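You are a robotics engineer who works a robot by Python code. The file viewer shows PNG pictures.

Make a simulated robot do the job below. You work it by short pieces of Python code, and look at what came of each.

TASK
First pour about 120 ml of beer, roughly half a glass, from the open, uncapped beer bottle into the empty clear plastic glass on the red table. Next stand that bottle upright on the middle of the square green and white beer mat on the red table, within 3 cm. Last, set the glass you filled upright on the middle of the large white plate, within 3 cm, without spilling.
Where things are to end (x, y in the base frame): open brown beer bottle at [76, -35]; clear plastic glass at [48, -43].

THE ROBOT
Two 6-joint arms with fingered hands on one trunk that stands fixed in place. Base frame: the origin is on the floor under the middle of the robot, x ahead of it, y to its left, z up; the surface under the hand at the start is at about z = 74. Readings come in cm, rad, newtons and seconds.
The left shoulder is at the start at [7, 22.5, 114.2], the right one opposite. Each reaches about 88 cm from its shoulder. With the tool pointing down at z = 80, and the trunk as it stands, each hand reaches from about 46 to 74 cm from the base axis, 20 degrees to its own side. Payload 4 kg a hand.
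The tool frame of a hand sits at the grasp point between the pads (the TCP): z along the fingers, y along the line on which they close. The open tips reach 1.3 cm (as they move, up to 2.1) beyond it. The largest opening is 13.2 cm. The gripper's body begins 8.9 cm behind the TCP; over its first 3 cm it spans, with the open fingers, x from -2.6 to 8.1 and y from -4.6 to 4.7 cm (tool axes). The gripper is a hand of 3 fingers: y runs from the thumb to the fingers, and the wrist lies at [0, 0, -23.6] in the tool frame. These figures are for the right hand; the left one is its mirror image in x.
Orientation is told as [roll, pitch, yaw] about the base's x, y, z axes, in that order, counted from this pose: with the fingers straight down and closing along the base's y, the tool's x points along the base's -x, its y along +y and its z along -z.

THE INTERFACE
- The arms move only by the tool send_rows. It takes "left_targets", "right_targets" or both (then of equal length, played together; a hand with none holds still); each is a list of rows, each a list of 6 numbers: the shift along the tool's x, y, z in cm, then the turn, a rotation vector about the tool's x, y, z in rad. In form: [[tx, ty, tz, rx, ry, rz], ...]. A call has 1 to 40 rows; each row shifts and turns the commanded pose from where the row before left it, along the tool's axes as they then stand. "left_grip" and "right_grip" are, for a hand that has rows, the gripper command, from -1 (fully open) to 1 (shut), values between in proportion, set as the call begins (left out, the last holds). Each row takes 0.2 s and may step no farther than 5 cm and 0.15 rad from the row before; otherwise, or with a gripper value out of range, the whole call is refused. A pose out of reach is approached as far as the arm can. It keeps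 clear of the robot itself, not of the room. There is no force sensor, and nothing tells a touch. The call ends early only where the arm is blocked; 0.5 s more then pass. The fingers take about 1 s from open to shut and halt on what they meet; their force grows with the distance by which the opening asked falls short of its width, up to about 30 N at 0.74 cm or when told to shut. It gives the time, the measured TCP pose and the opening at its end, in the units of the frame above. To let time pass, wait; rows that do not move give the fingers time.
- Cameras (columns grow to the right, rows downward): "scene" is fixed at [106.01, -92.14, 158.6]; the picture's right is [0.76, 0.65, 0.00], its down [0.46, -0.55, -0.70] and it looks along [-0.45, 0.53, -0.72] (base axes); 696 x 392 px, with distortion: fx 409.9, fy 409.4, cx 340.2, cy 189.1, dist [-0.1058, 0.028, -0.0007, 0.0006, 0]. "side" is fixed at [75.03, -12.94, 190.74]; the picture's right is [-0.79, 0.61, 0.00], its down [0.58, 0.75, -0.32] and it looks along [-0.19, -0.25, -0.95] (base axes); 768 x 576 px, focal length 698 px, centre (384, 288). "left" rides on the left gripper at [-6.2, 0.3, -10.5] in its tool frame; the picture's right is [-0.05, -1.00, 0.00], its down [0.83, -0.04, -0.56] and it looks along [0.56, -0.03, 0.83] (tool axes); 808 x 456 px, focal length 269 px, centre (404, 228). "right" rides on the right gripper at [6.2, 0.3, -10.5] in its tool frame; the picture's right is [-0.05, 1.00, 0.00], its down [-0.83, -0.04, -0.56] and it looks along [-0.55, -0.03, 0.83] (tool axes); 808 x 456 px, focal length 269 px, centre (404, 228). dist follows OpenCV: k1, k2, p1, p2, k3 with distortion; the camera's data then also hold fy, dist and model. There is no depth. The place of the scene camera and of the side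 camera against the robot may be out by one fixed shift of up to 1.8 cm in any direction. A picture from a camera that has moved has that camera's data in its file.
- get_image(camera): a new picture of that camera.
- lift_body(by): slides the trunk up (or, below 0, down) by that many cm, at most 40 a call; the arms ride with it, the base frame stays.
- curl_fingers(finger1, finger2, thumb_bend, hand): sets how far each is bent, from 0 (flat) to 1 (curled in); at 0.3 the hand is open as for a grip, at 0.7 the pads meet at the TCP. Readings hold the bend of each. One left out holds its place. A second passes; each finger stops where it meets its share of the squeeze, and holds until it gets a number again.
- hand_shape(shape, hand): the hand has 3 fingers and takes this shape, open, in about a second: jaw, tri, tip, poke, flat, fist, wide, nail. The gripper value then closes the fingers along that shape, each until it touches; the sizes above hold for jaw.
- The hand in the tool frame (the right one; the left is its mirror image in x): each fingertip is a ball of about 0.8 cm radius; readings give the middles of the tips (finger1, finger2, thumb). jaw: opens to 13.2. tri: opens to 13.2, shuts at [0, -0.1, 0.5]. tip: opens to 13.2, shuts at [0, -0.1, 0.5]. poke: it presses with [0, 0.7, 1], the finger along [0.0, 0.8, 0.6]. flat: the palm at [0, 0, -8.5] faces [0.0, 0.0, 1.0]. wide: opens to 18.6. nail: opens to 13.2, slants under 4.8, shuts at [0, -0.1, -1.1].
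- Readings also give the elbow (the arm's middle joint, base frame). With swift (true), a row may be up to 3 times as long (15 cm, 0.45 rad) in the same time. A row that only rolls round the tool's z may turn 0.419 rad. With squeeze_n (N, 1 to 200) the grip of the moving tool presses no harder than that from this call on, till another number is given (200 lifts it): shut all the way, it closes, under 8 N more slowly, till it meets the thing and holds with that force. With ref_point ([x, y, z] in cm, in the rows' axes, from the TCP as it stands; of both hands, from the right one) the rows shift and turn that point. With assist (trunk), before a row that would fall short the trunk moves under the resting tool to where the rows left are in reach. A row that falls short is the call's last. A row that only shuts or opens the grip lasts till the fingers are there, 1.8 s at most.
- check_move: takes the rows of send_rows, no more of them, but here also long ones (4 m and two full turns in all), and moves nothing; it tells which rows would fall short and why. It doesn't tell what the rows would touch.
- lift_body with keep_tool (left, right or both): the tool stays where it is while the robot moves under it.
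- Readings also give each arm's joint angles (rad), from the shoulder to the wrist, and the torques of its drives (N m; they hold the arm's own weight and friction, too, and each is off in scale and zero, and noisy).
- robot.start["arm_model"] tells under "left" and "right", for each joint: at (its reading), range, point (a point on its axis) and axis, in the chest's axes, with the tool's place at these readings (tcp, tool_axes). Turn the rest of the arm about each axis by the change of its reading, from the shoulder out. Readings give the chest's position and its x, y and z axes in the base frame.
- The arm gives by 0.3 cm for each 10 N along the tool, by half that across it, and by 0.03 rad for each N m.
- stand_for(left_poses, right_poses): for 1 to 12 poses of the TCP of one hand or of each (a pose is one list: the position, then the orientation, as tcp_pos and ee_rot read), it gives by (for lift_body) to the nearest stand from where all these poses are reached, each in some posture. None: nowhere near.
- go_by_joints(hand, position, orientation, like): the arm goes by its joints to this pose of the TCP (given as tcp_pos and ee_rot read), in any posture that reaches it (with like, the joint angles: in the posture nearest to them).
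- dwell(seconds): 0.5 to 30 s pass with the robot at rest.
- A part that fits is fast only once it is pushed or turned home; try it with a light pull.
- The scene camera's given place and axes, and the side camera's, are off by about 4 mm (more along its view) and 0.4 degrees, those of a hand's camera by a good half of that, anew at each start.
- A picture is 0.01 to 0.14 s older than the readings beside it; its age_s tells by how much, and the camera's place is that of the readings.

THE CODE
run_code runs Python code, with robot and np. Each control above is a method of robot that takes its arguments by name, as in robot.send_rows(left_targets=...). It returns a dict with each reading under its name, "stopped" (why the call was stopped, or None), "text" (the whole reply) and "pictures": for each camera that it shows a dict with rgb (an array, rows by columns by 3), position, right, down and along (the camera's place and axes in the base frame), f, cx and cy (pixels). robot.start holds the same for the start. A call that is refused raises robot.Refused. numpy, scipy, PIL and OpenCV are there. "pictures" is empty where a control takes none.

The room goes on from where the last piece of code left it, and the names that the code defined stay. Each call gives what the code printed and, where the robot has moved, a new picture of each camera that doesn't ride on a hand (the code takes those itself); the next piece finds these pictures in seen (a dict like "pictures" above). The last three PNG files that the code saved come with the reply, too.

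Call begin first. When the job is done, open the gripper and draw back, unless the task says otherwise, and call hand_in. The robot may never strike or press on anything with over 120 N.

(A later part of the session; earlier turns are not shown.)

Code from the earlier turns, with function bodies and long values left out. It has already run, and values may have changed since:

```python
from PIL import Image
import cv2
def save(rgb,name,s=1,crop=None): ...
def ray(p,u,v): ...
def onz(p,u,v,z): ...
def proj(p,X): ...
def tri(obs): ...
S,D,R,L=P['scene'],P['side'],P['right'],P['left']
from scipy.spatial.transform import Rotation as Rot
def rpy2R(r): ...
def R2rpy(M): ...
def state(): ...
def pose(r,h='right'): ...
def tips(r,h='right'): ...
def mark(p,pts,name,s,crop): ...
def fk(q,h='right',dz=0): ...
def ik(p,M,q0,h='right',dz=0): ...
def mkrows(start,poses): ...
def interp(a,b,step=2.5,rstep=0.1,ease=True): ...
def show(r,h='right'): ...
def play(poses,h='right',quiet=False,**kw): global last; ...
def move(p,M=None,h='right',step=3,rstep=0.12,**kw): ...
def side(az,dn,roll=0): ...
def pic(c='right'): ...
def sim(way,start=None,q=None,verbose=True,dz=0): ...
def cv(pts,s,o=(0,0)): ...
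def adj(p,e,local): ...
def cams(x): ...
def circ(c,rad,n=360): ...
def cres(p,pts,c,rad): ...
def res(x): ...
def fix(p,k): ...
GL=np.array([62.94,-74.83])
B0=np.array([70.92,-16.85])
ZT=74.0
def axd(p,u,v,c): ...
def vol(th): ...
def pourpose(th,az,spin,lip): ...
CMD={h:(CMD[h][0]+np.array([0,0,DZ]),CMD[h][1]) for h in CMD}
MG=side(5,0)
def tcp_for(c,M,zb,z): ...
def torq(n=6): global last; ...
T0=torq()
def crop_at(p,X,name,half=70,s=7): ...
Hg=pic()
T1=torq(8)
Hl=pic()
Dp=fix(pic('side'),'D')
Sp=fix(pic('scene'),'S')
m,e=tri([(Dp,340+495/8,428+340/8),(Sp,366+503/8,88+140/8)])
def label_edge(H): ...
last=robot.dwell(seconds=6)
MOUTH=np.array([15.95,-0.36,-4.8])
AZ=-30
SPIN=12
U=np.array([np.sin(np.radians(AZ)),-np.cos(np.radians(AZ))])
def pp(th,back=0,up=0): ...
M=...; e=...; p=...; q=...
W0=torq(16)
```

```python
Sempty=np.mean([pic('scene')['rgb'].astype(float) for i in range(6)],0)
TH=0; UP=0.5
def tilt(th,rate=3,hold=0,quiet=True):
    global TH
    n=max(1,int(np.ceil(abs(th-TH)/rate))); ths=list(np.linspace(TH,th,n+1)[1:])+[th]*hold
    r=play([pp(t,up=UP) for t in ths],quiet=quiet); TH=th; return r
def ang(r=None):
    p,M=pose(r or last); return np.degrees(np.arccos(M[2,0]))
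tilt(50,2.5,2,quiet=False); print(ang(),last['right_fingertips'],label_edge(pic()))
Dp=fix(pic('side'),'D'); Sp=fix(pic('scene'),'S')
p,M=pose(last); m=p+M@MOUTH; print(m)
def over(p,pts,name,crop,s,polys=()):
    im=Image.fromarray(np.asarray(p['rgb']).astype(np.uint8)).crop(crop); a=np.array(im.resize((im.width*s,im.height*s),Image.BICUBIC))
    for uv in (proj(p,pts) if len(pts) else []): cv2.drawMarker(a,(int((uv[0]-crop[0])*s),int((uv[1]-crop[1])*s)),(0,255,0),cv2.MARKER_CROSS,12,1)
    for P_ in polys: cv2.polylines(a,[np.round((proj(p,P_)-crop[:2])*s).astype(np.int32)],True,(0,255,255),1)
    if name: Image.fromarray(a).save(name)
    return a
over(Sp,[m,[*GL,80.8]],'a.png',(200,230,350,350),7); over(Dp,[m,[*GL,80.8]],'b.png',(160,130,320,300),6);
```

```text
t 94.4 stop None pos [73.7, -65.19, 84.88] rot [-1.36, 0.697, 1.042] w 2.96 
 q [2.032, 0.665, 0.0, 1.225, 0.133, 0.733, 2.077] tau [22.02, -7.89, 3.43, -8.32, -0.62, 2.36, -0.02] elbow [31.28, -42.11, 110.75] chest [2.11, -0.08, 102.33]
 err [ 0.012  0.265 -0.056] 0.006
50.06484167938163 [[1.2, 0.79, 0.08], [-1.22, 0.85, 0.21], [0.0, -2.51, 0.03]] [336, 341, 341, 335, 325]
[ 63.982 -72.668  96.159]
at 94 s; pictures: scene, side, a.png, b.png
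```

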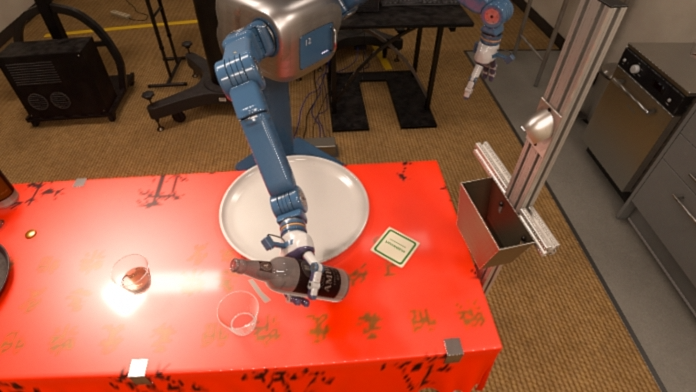

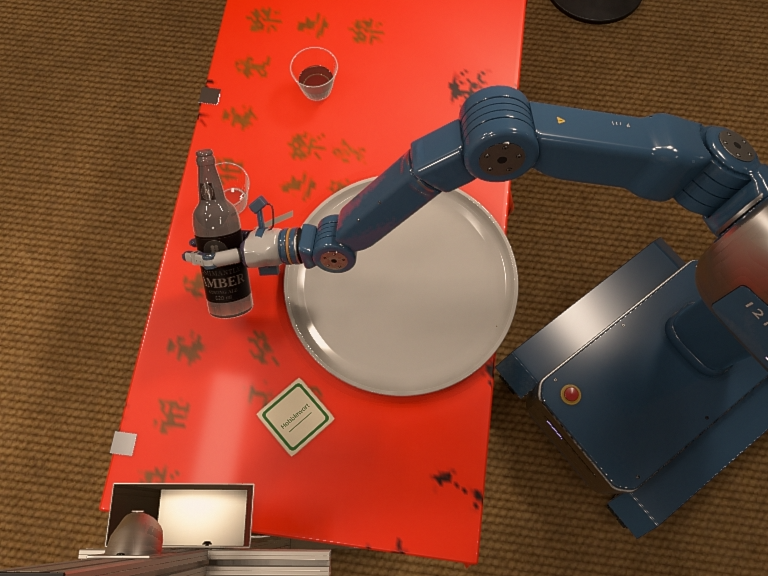

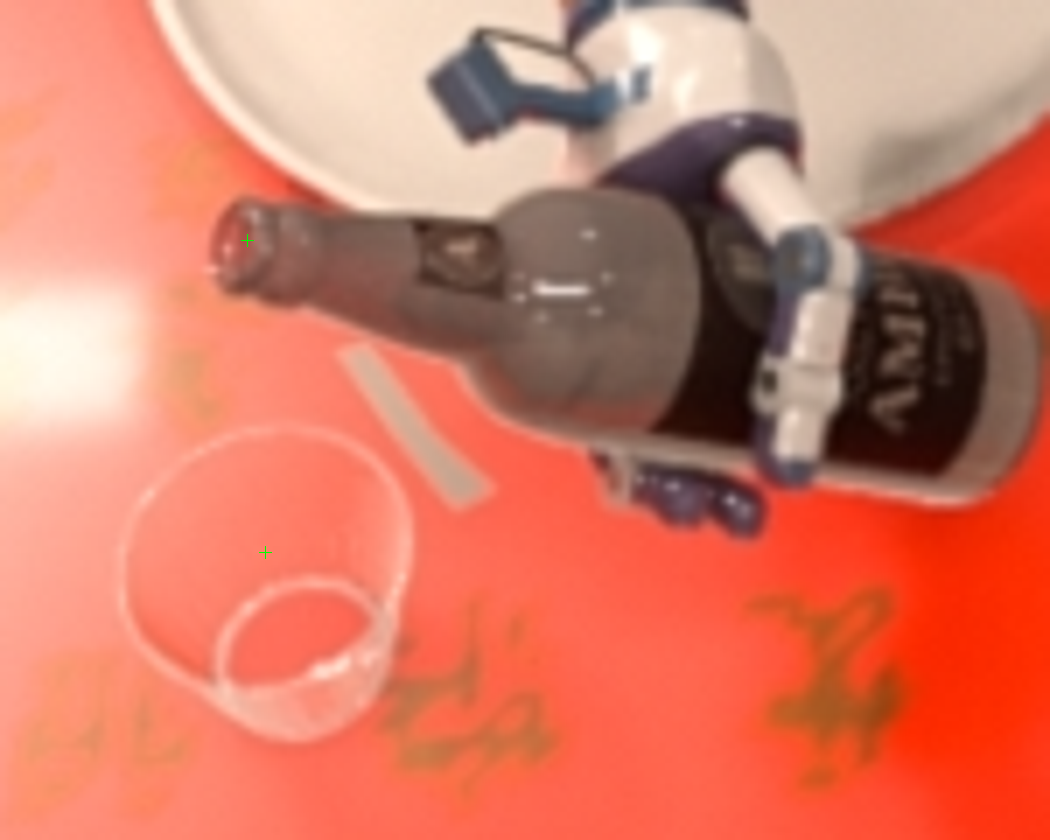

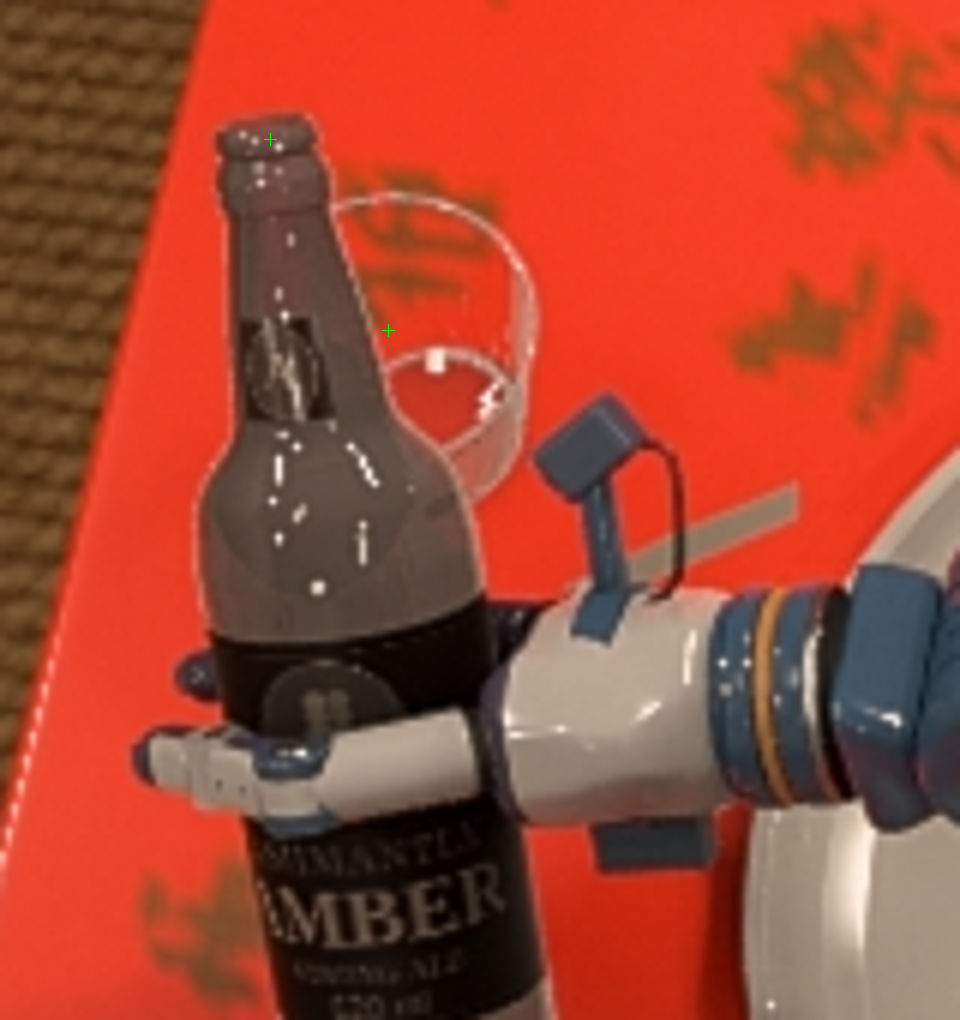

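```python
import time
Sf=fix(S,'S')
def mask(p,c,rad,shape=(392,696)):
    m=np.zeros(shape,np.uint8); cv2.fillPoly(m,[np.round((proj(p,circ(c,rad,60))-0.5)*16).astype(np.int32)],1,shift=4); return m>0
mb=mask(Sf,[*GL,74.3],2.0); mref=np.zeros_like(mb); mref[340:346,215:262]=True
def norm(im):
    im=np.asarray(im,float); return im*(Sempty[mref].mean(0)/im[mref].mean(0))
def change(im): return np.abs(norm(im)-Sempty)[mb].mean()
CR=(205,270,285,345)
def sheet(fr,name,s=4,cols=5,crop=None):
    crop=crop or CR; T=[]
    for lab,im in fr:
        a=np.array(Image.fromarray(np.asarray(im).astype(np.uint8)).crop(crop).resize(((crop[2]-crop[0])*s,(crop[3]-crop[1])*s),Image.BICUBIC)); cv2.putText(a,lab,(4,16),0,0.5,(0,0,0),2); T.append(a)
    while len(T)%cols: T.append(0*T[0])
    Image.fromarray(np.vstack([np.hstack(T[i:i+cols]) for i in range(0,len(T),cols)])).save(name)
base=[change(pic('scene')['rgb']) for i in range(3)]; print(base)
fr=[]
for th in [54,58,61,64,66,68,70,71.5,73,74.5,76,77.5,79]:
    tilt(th,2); im=pic('scene')['rgb']; c=change(im); fr.append(('%.1f t%.1f c%.0f'%(ang(),last['clock'],c),im)); print(fr[-1][0],last['right_joint torques'][5:])
    if c>max(base)+12: break
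ONSET=TH
tilt(TH-10,3.5,3); im=pic('scene')['rgb']; fr.append(('%.1f t%.1f c%.0f'%(ang(),last['clock'],change(im)),im))
sheet(fr[-10:],'a.png'); print(label_edge(pic()))
Dp=fix(pic('side'),'D'); Sp=fix(pic('scene'),'S')
over(Sp,[],'b.png',(200,250,330,350),8); over(Dp,[],'c.png',(180,140,290,250),8);
```

```text
[np.float64(0.6609960063414316), np.float64(0.6178681958319474), np.float64(0.6581040707537116)]
54.2 t95.2 c1 [2.55, 0.06]
58.0 t96.1 c1 [2.4, 0.08]
61.2 t97.0 c1 [2.46, 0.07]
64.3 t97.6 c1 [2.49, 0.08]
66.1 t98.2 c1 [2.46, 0.09]
68.1 t98.8 c1 [2.46, 0.01]
70.1 t99.5 c1 [2.49, 0.01]
71.8 t100.5 c1 [2.54, 0.02]
73.0 t101.4 c1 [2.51, 0.08]
74.7 t102.5 c1 [2.41, -0.04]
76.2 t103.7 c1 [2.54, 0.03]
77.6 t104.8 c2 [2.58, -0.02]
79.3 t105.9 c7 [2.38, -0.04]
[336, 341, 341, 336, 325]
at 108 s; pictures: scene, side, a.png, b.png, c.png
```

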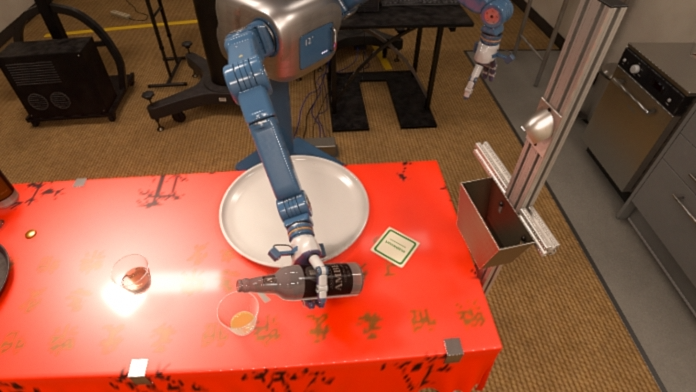

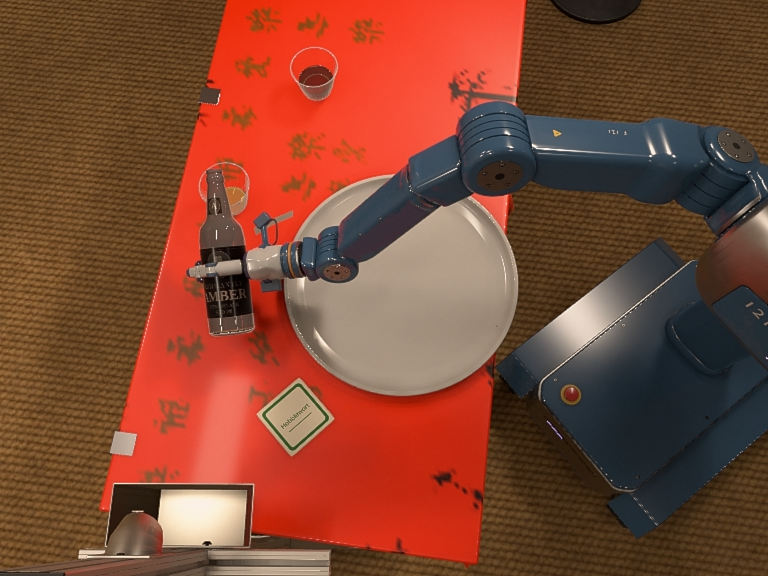

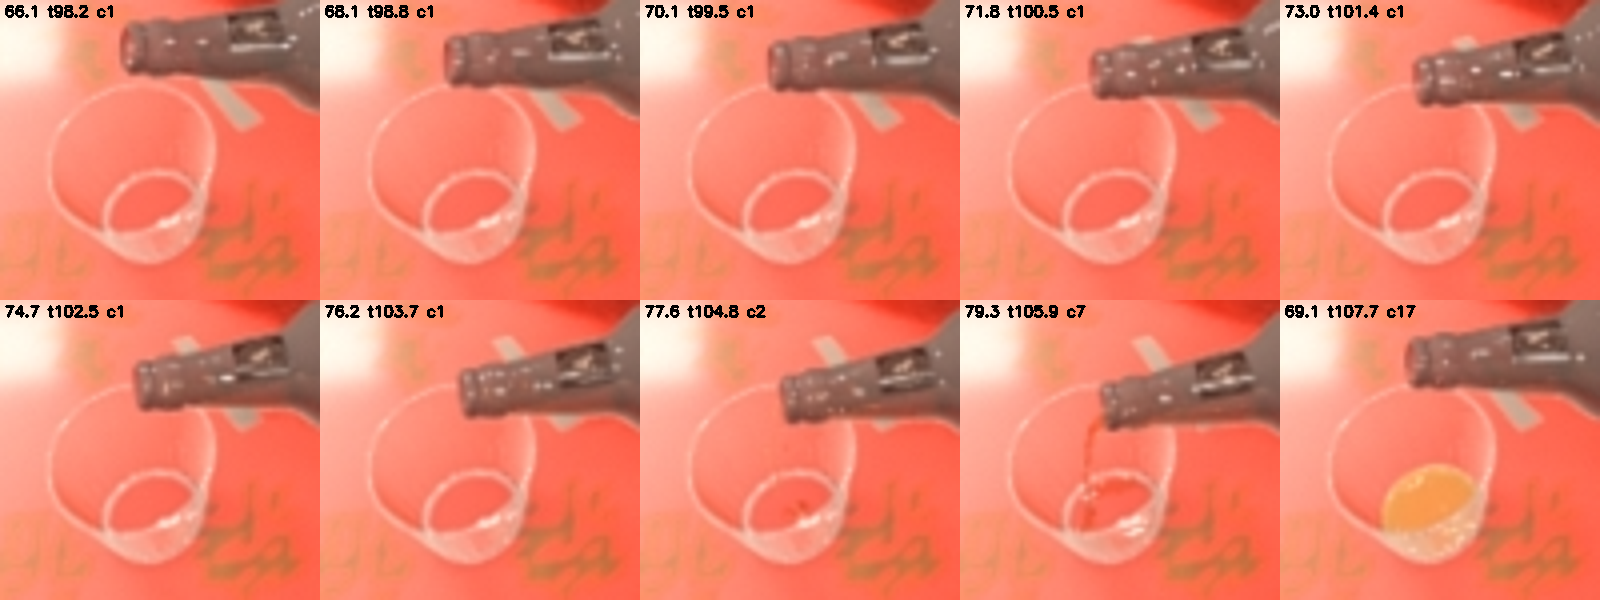

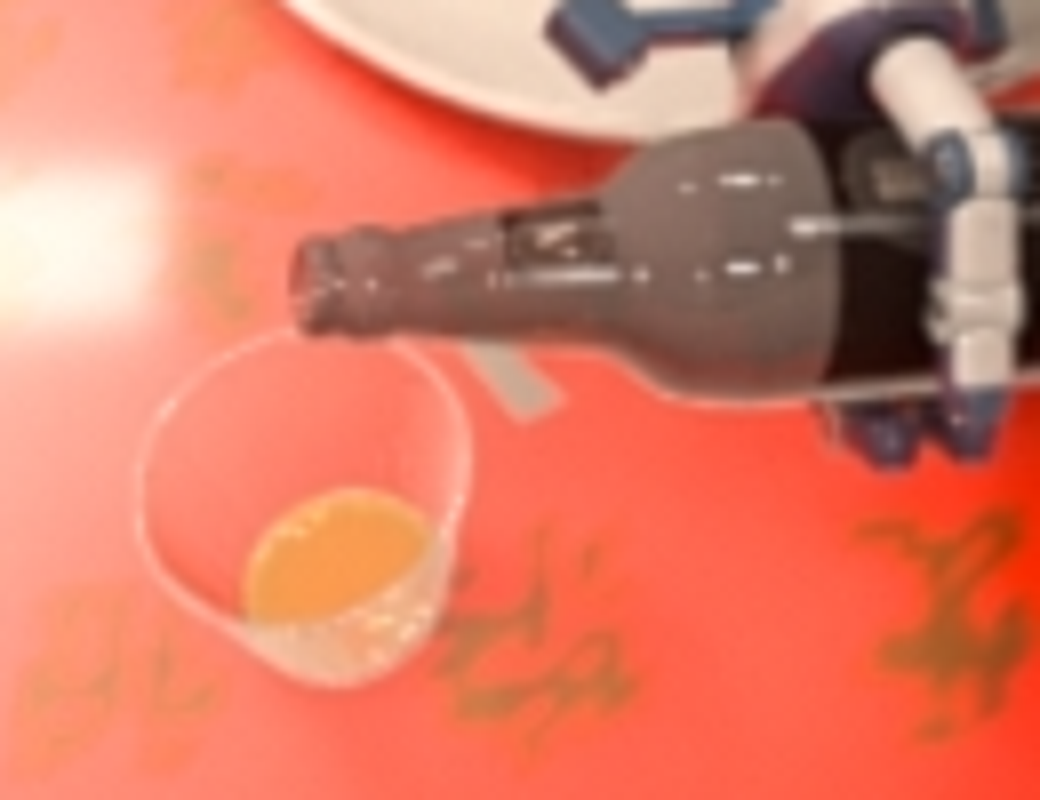

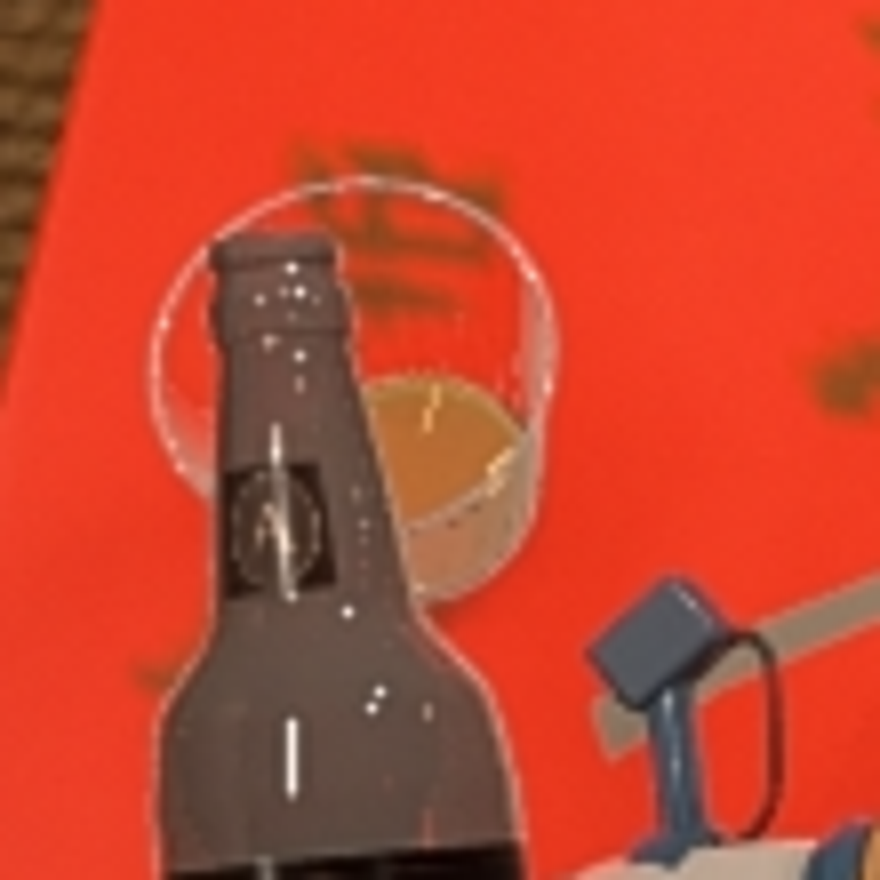

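```python
from scipy.ndimage import map_coordinates, gaussian_filter1d
Df=fix(D,'D')
def rw(h): return 2.6+0.239*(h-0.15)
def volh(h): return np.pi/(3*0.239)*(rw(h)**3-2.6**3)
HS=np.arange(-0.5,6.6,0.05)
def wall(p,im,angs,c=None,z0=ZT):
    c=GL if c is None else c
    out=[]
    for a in np.radians(angs):
        uv=proj(p,np.stack([c[0]+rw(HS)*np.cos(a),c[1]+rw(HS)*np.sin(a),z0+HS],1))-0.5
        out.append(np.stack([map_coordinates(np.asarray(im,float)[...,k],[uv[:,1],uv[:,0]],order=1) for k in range(3)],1))
    return np.array(out)
AS=np.arange(175,216,5); AD=np.arange(205,241,5)
def level(im,p=Sf,angs=AS,ref=None):
    w=wall(p,im,angs).mean(0); f=w[:,1]-w[:,2]
    if ref is not None:
        w0=wall(p,ref,angs).mean(0); f=f-(w0[:,1]-w0[:,2])
    return f
ims=np.mean([pic('scene')['rgb'].astype(float) for i in range(3)],0); imd=np.mean([pic('side')['rgb'].astype(float) for i in range(3)],0)
print(np.c_[HS,wall(Sf,ims,AS).mean(0),level(ims,ref=Sempty),wall(Df,imd,AD).mean(0),level(imd,Df,AD,D['rgb'])][:50:2].round(1))
print([(h,round(volh(h))) for h in [0.5,1,2,3,3.5,4,4.2,4.5,5,6.8]])
Sf['rgb']=ims; Df['rgb']=imd
over(Sf,[],'a.png',(210,283,270,343),14,[circ([*GL,ZT+h],rw(h),60) for h in [0.6,4.15]]+[circ([*GL,80.8],4.36,60)])
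over(Df,[],'b.png',(192,155,258,221),13,[circ([*GL,ZT+h],rw(h),60) for h in [0.6,4.15]]+[circ([*GL,80.8],4.36,60)]);
```

```text
[[ -0.5 244.3 159.5  85.6  55.1 181.5 114.   56.4  42.1]
 [ -0.4 244.1 161.3  88.1  54.5 180.4 114.3  56.3  42.3]
 [ -0.3 244.6 163.6  91.4  53.5 179.6 115.1  56.9  42.4]
 [ -0.2 245.7 165.9  95.   52.1 178.8 116.   57.7  42.4]
 [ -0.1 247.4 168.5  99.2  50.3 179.1 117.9  59.5  42.1]
 [ -0.  249.4 171.5 104.4  48.  180.6 120.4  62.4  41.5]
 [  0.1 251.2 173.9 109.4  45.2 184.  123.3  66.3  40.3]
 [  0.2 252.8 175.2 114.1  41.7 187.5 125.3  69.7  38.5]
 [  0.3 254.  175.2 117.8  37.8 190.8 124.2  70.9  35.7]
 [  0.4 254.6 172.7 119.4  33.6 194.  119.8  69.5  31.9]
 [  0.5 254.7 167.4 118.5  29.  198.5 115.1  68.2  27.7]
 [  0.6 254.  160.6 116.1  24.3 203.  107.   64.   22.8]
 [  0.7 252.6 152.7 112.5  19.8 207.   96.8  57.6  17.7]
 [  0.8 250.8 145.1 108.9  15.6 209.6  84.7  49.2  12.7]
 [  0.9 249.2 138.3 105.8  11.7 211.7  73.8  41.1   8.9]
 [  1.  248.7 133.5 104.    8.5 214.8  65.   34.5   5.6]
 [  1.1 248.9 130.4 103.5   5.9 218.9  58.6  29.9   2.8]
 [  1.2 249.8 128.5 103.6   3.8 223.6  56.8  28.9   1.4]
 [  1.3 251.1 127.9 104.3   2.4 227.4  55.6  28.3   0.3]
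 [  1.4 252.3 127.9 105.3   1.4 230.   54.9  27.8  -0.3]
 [  1.5 253.3 128.3 106.2   0.8 231.2  54.5  27.4  -0.4]
 [  1.6 254.  128.8 107.1   0.4 231.9  54.4  27.1  -0.4]
 [  1.7 254.5 129.2 107.8   0.1 231.9  54.3  26.8  -0.4]
 [  1.8 254.6 129.6 108.3   0.  231.7  54.4  26.7  -0.3]
 [  1.9 254.7 130.  108.8  -0.1 231.3  54.8  26.9  -0.2]]
[(0.5, 8), (1, 19), (2, 46), (3, 78), (3.5, 95), (4, 114), (4.2, 122), (4.5, 134), (5, 156), (6.8, 245)]
at 108 s; pictures: a.png, b.png
```

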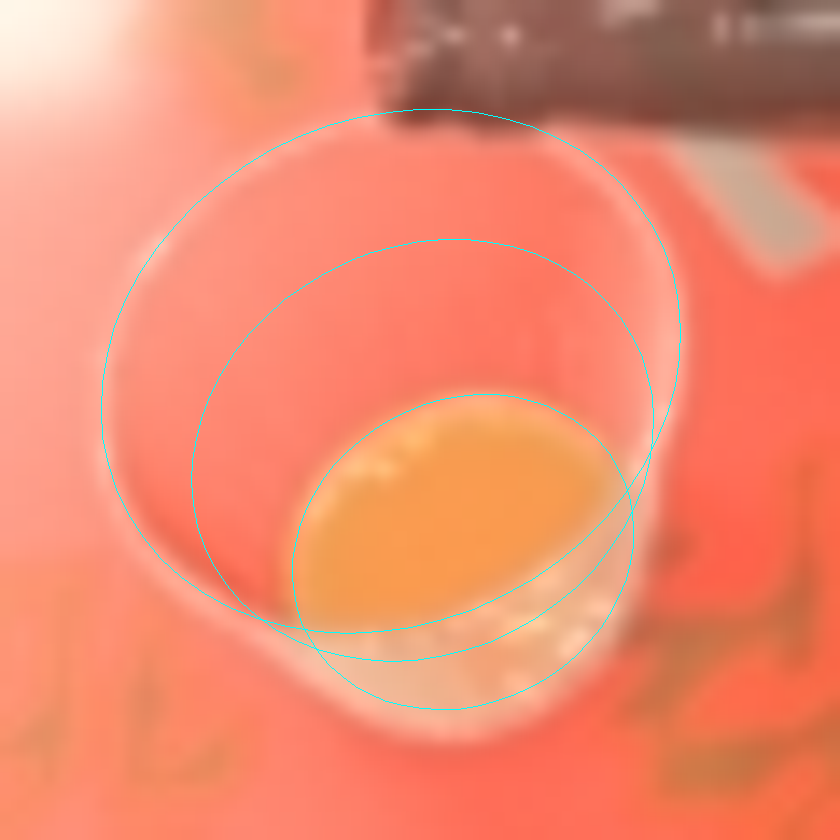

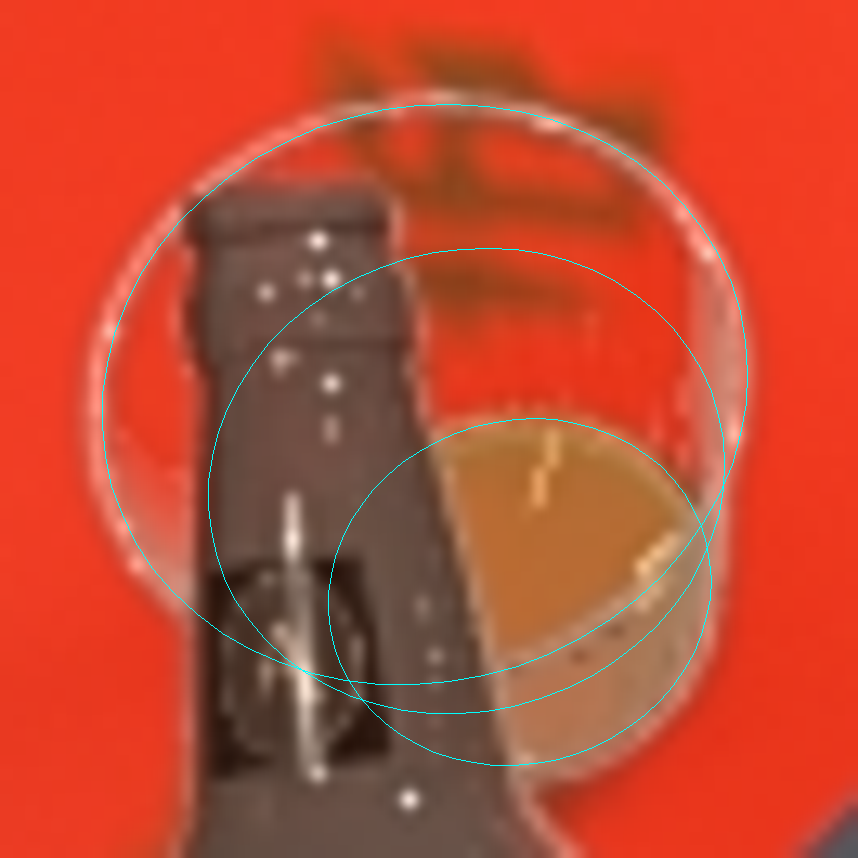

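```python
W_S=wall(Sf,Sempty,AS)
def gauge(im):
    d=wall(Sf,norm(im),AS)-W_S; f=np.maximum(d[...,1]-d[...,2],d[...,1]); out=[]
    for g in f:
        g=gaussian_filter1d(g,2); ok=np.where((g>24)&(HS<6))[0]
        if len(ok)==0: out.append(0); continue
        i=ok[-1]; out.append(HS[i]+0.05*(g[i]-24)/max(1e-6,g[i]-g[i+1]))
    return float(np.median(out))
print(gauge(pic('scene')['rgb']))
BACK=0.7
def tilt(th,rate=3,hold=0,quiet=True):
    global TH
    n=max(1,int(np.ceil(abs(th-TH)/rate))); ths=list(np.linspace(TH,th,n+1)[1:])+[th]*hold
    r=play([pp(t,back=BACK*np.clip((t-40)/25,0,1),up=UP-0.3*np.clip((t-74)/5,0,1)) for t in ths],quiet=quiet); TH=th; return r
fr=[]
def snap():
    im=pic('scene')['rgb']; h=gauge(im); fr.append(('%.1f t%.1f h%.2f %.0fml'%(ang(),last['clock'],h,volh(h)),im)); print(fr[-1][0]); return h
tilt(75,2); snap()
tilt(79.5,1.5)
try:
    for i in range(24):
        h=snap()
        if h>2.7: break
        tilt(min(TH+0.3,82.5))
finally:
    tilt(TH-10,3.5,3)
snap()
sheet(fr[-20:],'a.png'); print(label_edge(pic()))
Dp=fix(pic('side'),'D'); Sp=fix(pic('scene'),'S')
over(Sp,[],'b.png',(200,250,330,350),8); over(Dp,[],'c.png',(180,140,290,250),8);
```

```text
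0.6777247238237619
75.2 t109.5 h-0.08 -5ml
80.0 t111.2 h0.84 16ml
79.7 t112.3 h1.08 21ml
80.1 t113.2 h1.20 24ml
80.5 t114.2 h1.42 30ml
80.8 t115.1 h1.79 40ml
81.4 t116.2 h1.75 39ml
81.5 t117.2 h2.07 48ml
81.7 t118.5 h2.41 59ml
81.8 t119.6 h2.60 64ml
82.4 t120.5 h2.74 69ml
72.4 t122.5 h2.60 64ml
[337, 342, 341, 336, 326]
at 123 s; pictures: scene, side, a.png, b.png, c.png
```

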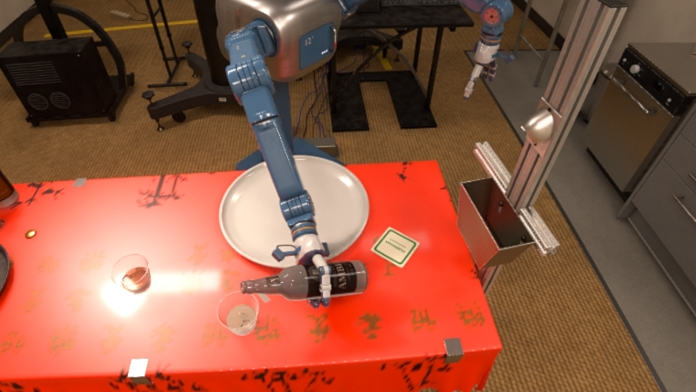

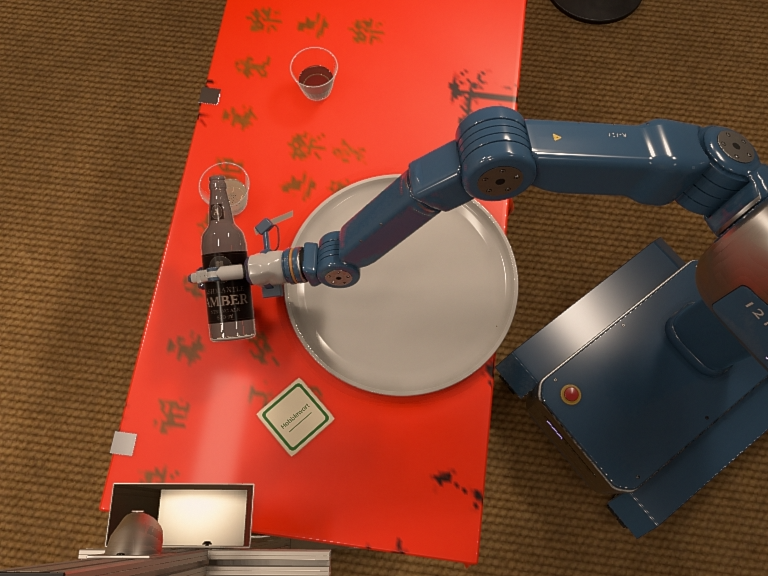

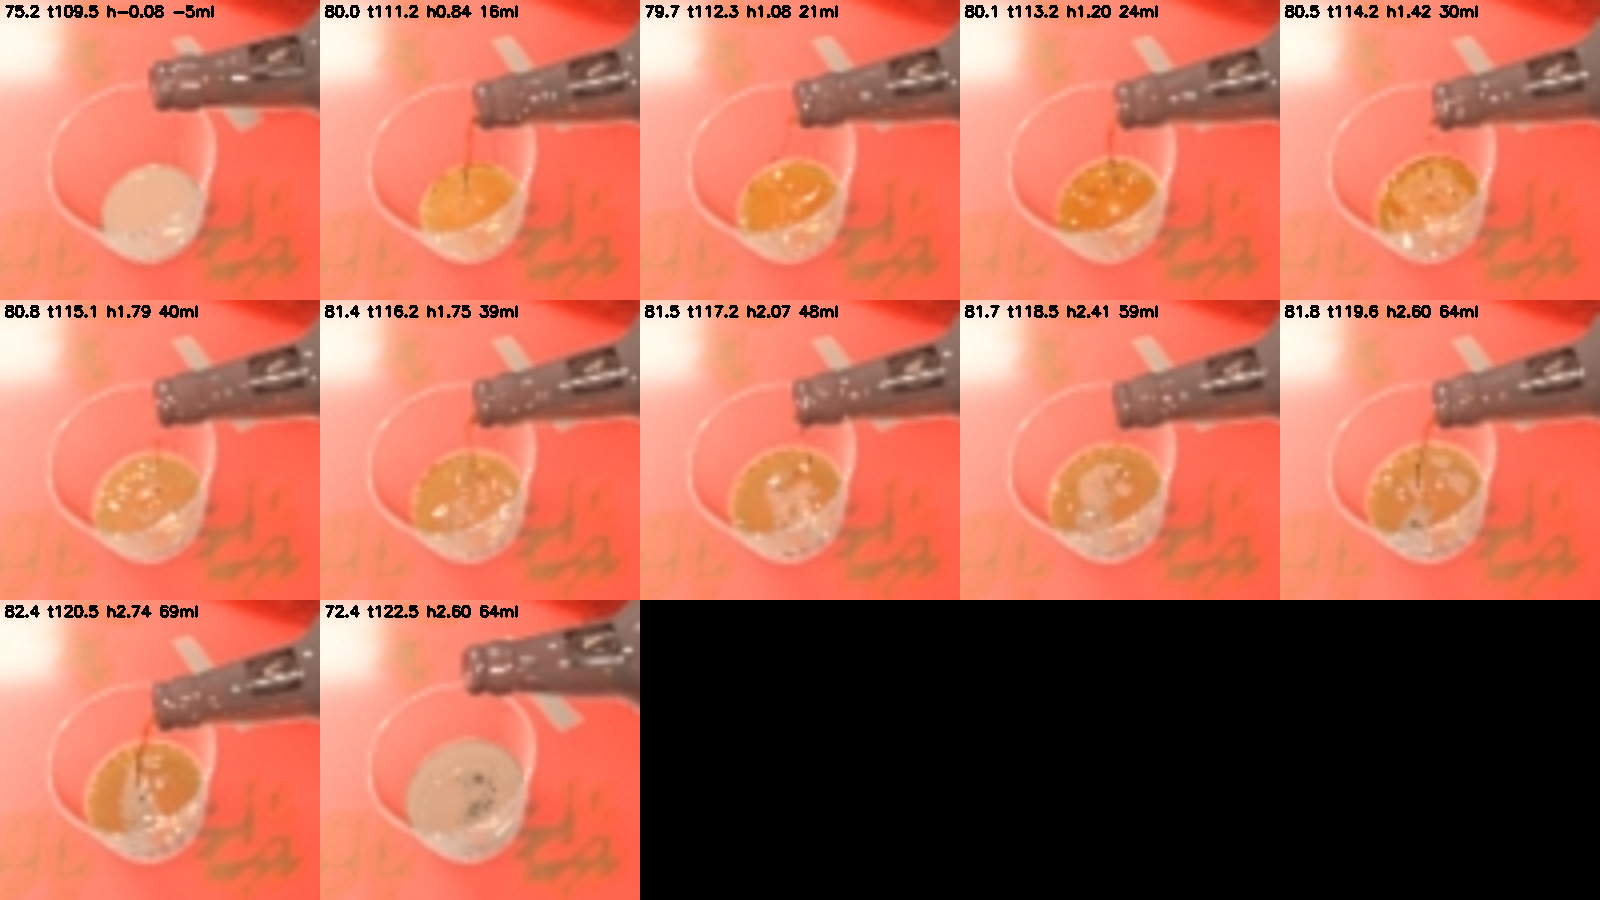

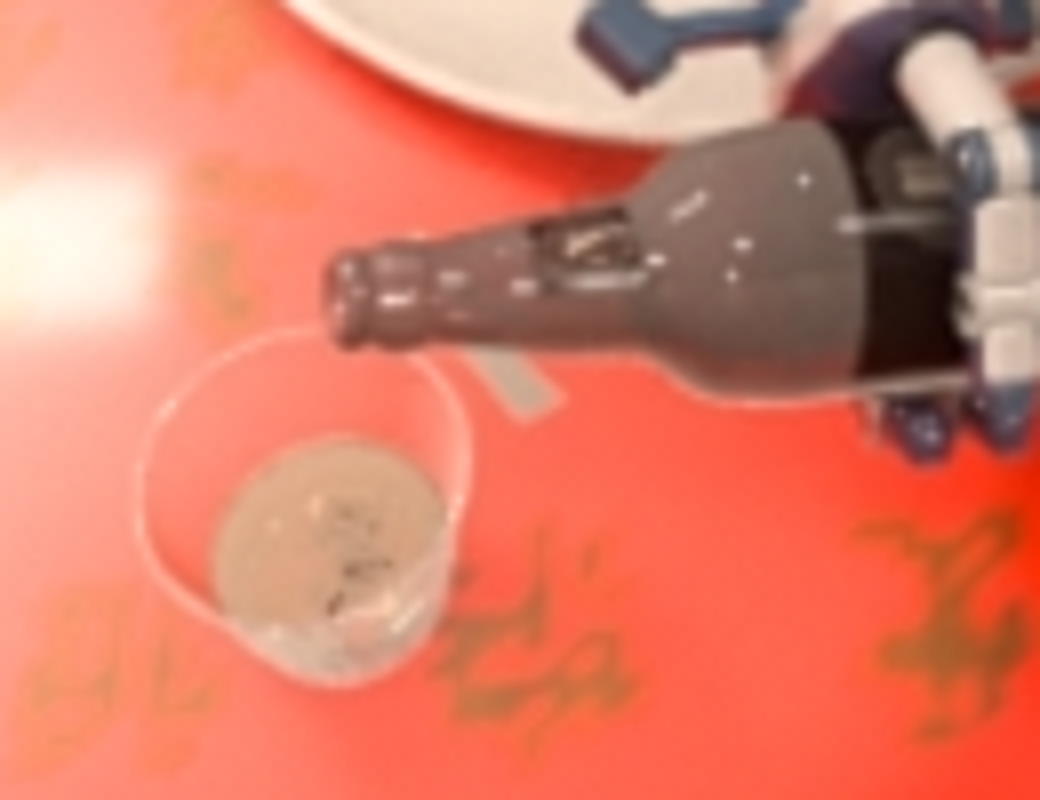

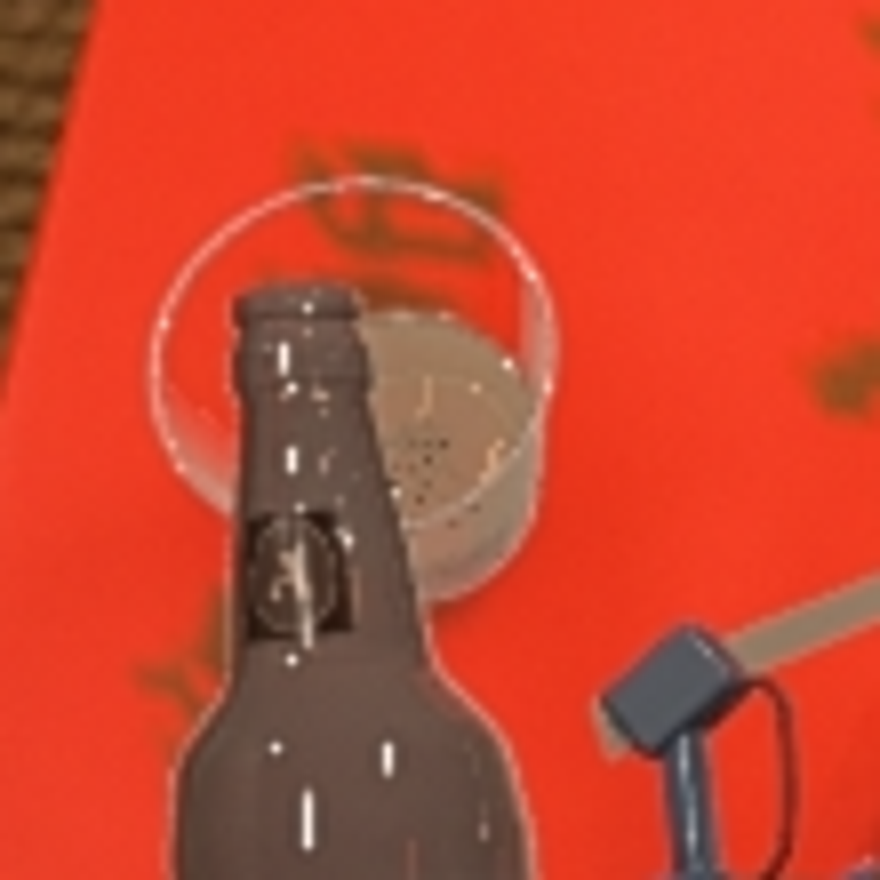

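```python
tilt(0,3)
move(pp(0)[0]+[0,0,2],pp(0)[1],step=0.8,quiet=True); move(*pp(0),step=0.8)
W1=torq(16); print(W1[0],W1[0]-W0[0], label_edge(pic()))
LOOK=(np.array([62,-53,89.5]),side(-14,0))
sim([('look',*LOOK)],dz=-12)
move(*LOOK,step=2.5)
H1=fix(pic(),'R'); save(H1['rgb'],'a.png',1.5)
u,v=proj(H1,[*GL,77.5])[0].astype(int); print(u,v)
over(H1,[],'b.png',(u-90,v-70,u+90,v+70),6)
over(H1,[],'c.png',(u-90,v-70,u+90,v+70),6,[circ([*GL,ZT+h],rw(h),60) for h in [0.15,2.7]]+[circ([*GL,80.8],4.36,60)]);
```

```text
t 131.1 stop None pos [73.42, -65.7, 89.3] rot [-1.535, 1.565, 0.877] w 2.91 
 q [2.049, 0.646, 0.0, 1.241, 0.166, 0.909, 1.203] tau [21.15, -7.36, 3.5, -7.74, -0.85, 2.44, -0.01] elbow [31.1, -42.02, 111.26] chest [2.09, -0.06, 102.33]
 err [-0.041  0.147 -0.25 ] 0.007
[21.247 -7.731  3.584 -8.159 -0.755  2.289 -0.021] [-0.191  0.334  0.051  0.106  0.075 -0.104  0.011] [338, 342, 341, 335, 324]
look [ 2.759  1.571  0.     1.925 -0.616  0.738  0.592] maxstep 0.34 err 1.47 [ 11.966 -54.764 100.687  40.342 -46.566  88.684]
PROBLEM clock: 141.9
left_tcp_pos: [65.95, 22.3, 90.55]
left_ee_rot: [0.0, 0.003, -0.002]
left_grip_width: 13.18
left_shape: jaw
left_bend: [0.3, 0.3, 0.3]
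left_fingertips: [[-1.26, 7.42, 0.53], [1.28, 7.41, 0.5], [0.06, -7.51, 0.33]]
left_joint angles: [2.321, 0.002, 0.0, 1.054, 0.002, -1.25, 1.569]
left_joint torques: [16.12, -0.04, 1.05, -3.97, -0.27, -0.03, -0.01]
left_elbow: [32.82, 22.5, 122.12]
right_tcp_pos: [62.65, -51.6, 89.31]
right_ee_rot: [-2.662, 1.532, 0.225]
right_grip_width: 2.89
right_shape: jaw
right_bend: [0.72, 0.72, 0.56]
right_fingertips: [[1.21, 0.58, 0.02], [-1.24, 0.63, 0.03], [0.0, -2.51, 0.03]]
right_joint angles: [2.686, 1.482, 0.0, 1.957, -0.651, 0.834, 0.716]
right_joint torques: [11.56, -14.44, 3.54, 0.88, -1.6, 1.51, 0.01]
right_elbow: [11.04, -54.62, 103.54]
right hand out of reach, approached as far as the arm can: row 11 (row 11: the arm is stretched; short by 1.6 cm and 0.0 rad)
right joints allow a turn about the tool's z of: [2.618, -3.665]
trunk travel left (down, up): [-55.5, 28.5]
chest position: [2.04, -0.08, 102.33]
chest axes: [[0.9998, -0.0001, -0.0202], [0.0001, 1.0, 0.0014], [0.0202, -0.0014, 0.9998]]
Traceback (most recent call last):
  File "code25", line 7, in <module>
    move(*LOOK,step=2.5)
    ~~~~^^^^^^^^^^^^^^^^
  File "code5", line 54, in move
    return play(interp(CMD[h],(np.array(p,float),M),step,rstep),h,**kw)
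  File "code5", line 49, in play
    print('PROBLEM',last['text']); raise RuntimeError('off path')
                                   ^^^^^^^^^^^^^^^^^^^^^^^^^^^^^^
RuntimeError: off path
at 142 s; pictures: scene, side
```

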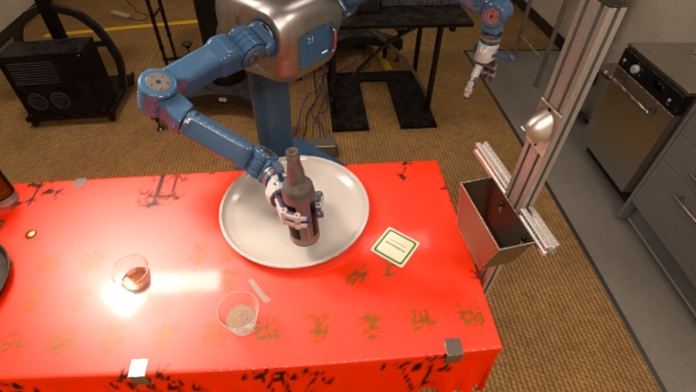

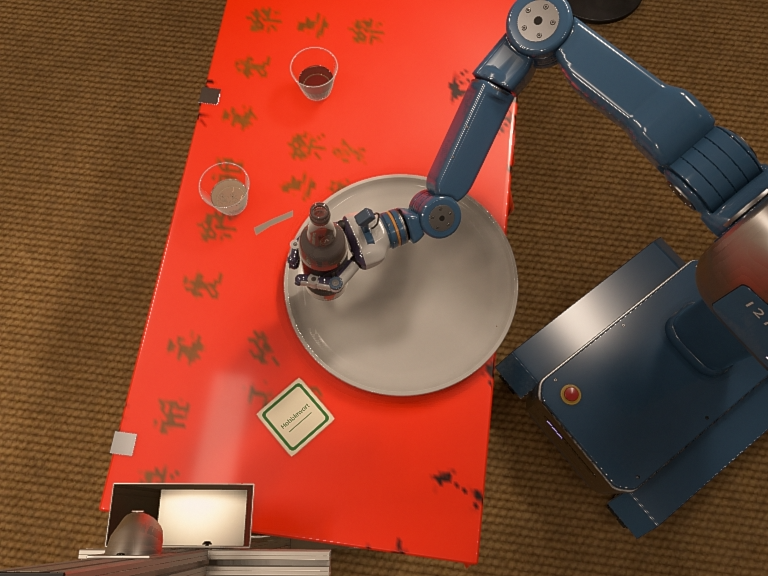

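```python
H1=fix(pic(),'R'); save(H1['rgb'],'a.png',1.5); print(label_edge(H1))
u,v=proj(H1,[*GL,77.5])[0].astype(int); print(u,v)
over(H1,[],'b.png',(u-90,v-70,u+90,v+70),6)
over(H1,[],'c.png',(u-90,v-70,u+90,v+70),6,[circ([*GL,ZT+h],rw(h),60) for h in [0.15,2.7]]+[circ([*GL,80.8],4.36,60)]);
```

```text
[338, 343, 342, 337, 326]
681 287
at 142 s; pictures: a.png, b.png, c.png
```

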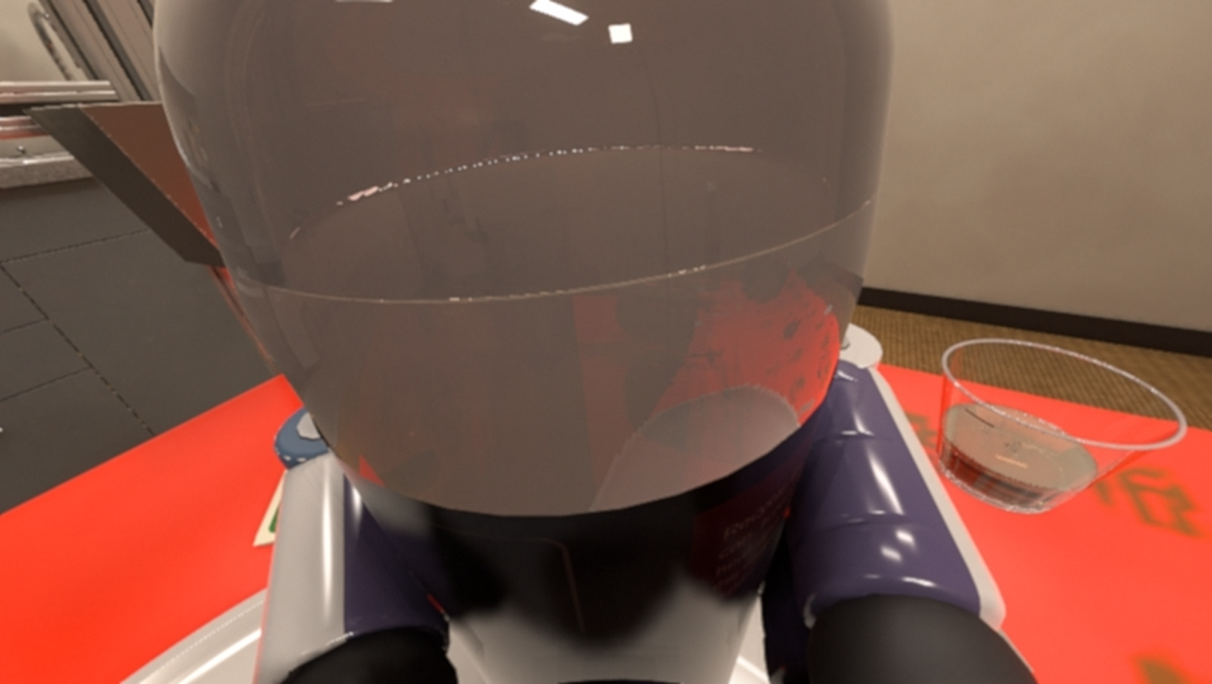

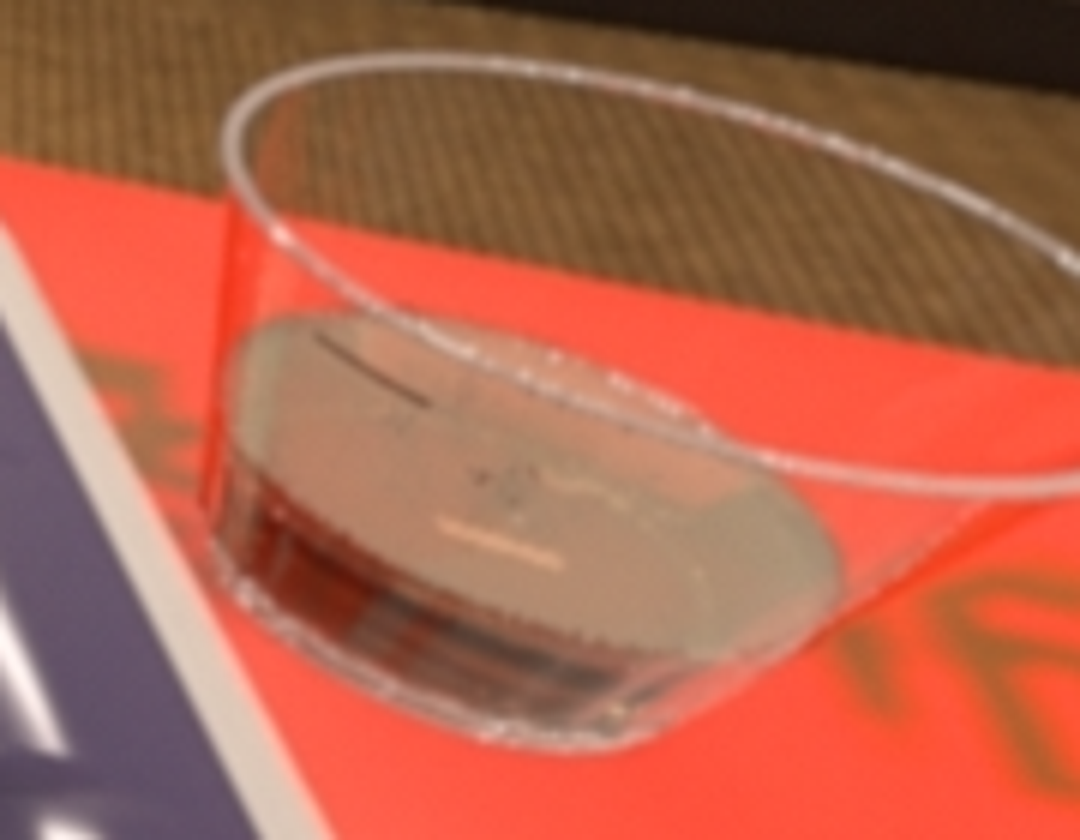

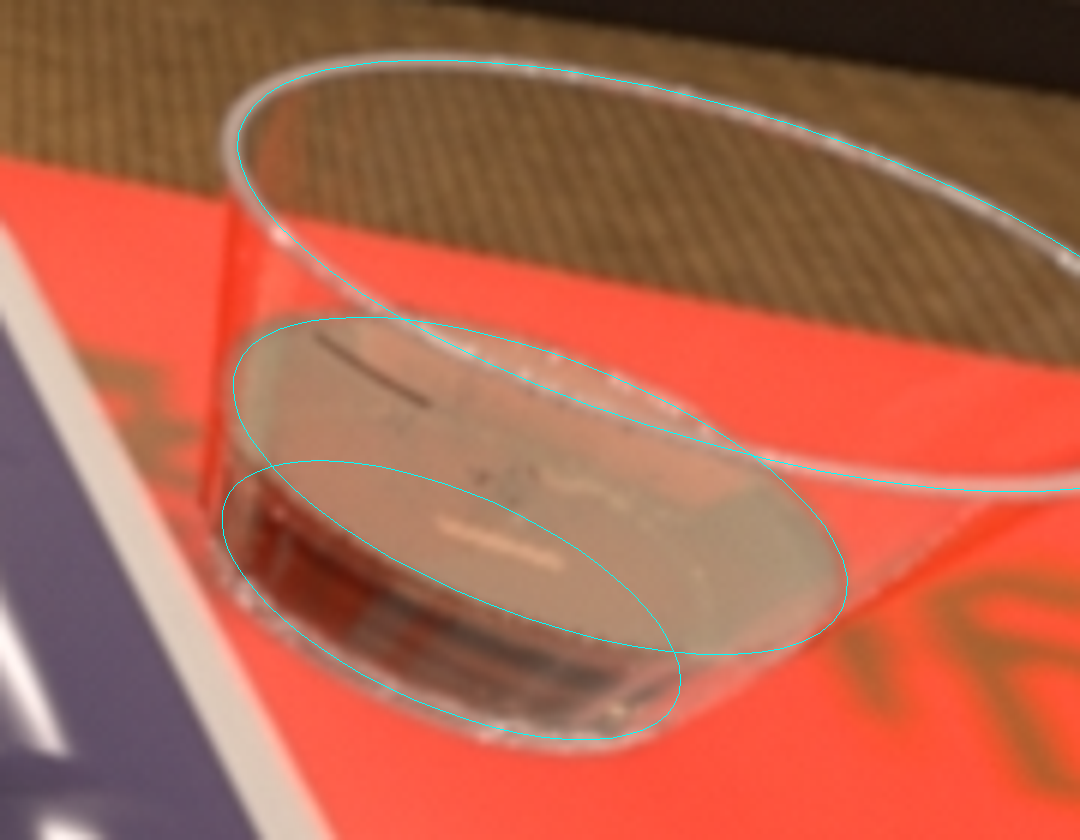

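```python
lookpose=pose(last); CMD['right']=pose(last)
tg=(np.array([67,-53,92.]),side(-22,0))
last=robot.send_rows(right_targets=mkrows(CMD['right'],interp(CMD['right'],tg,1.5,0.08))); show(last)
p,M=pose(last); print(p-tg[0],Rot.from_matrix(M.T@tg[1]).as_rotvec(), last['stopped'])
```

```text
t 144.0 stop None pos [66.35, -54.22, 91.74] rot [0.567, 1.541, -2.954] w 2.88 
 q [2.534, 1.059, 0.0, 1.852, -0.346, 0.955, 0.923] tau [14.47, -13.53, 3.71, -3.71, -1.35, 2.07, 0.01] elbow [18.46, -50.73, 113.7] chest [2.07, -0.05, 102.33]
[-0.65 -1.22 -0.26] [-0.005  0.025  0.016] None
at 144 s; pictures: scene, side
```

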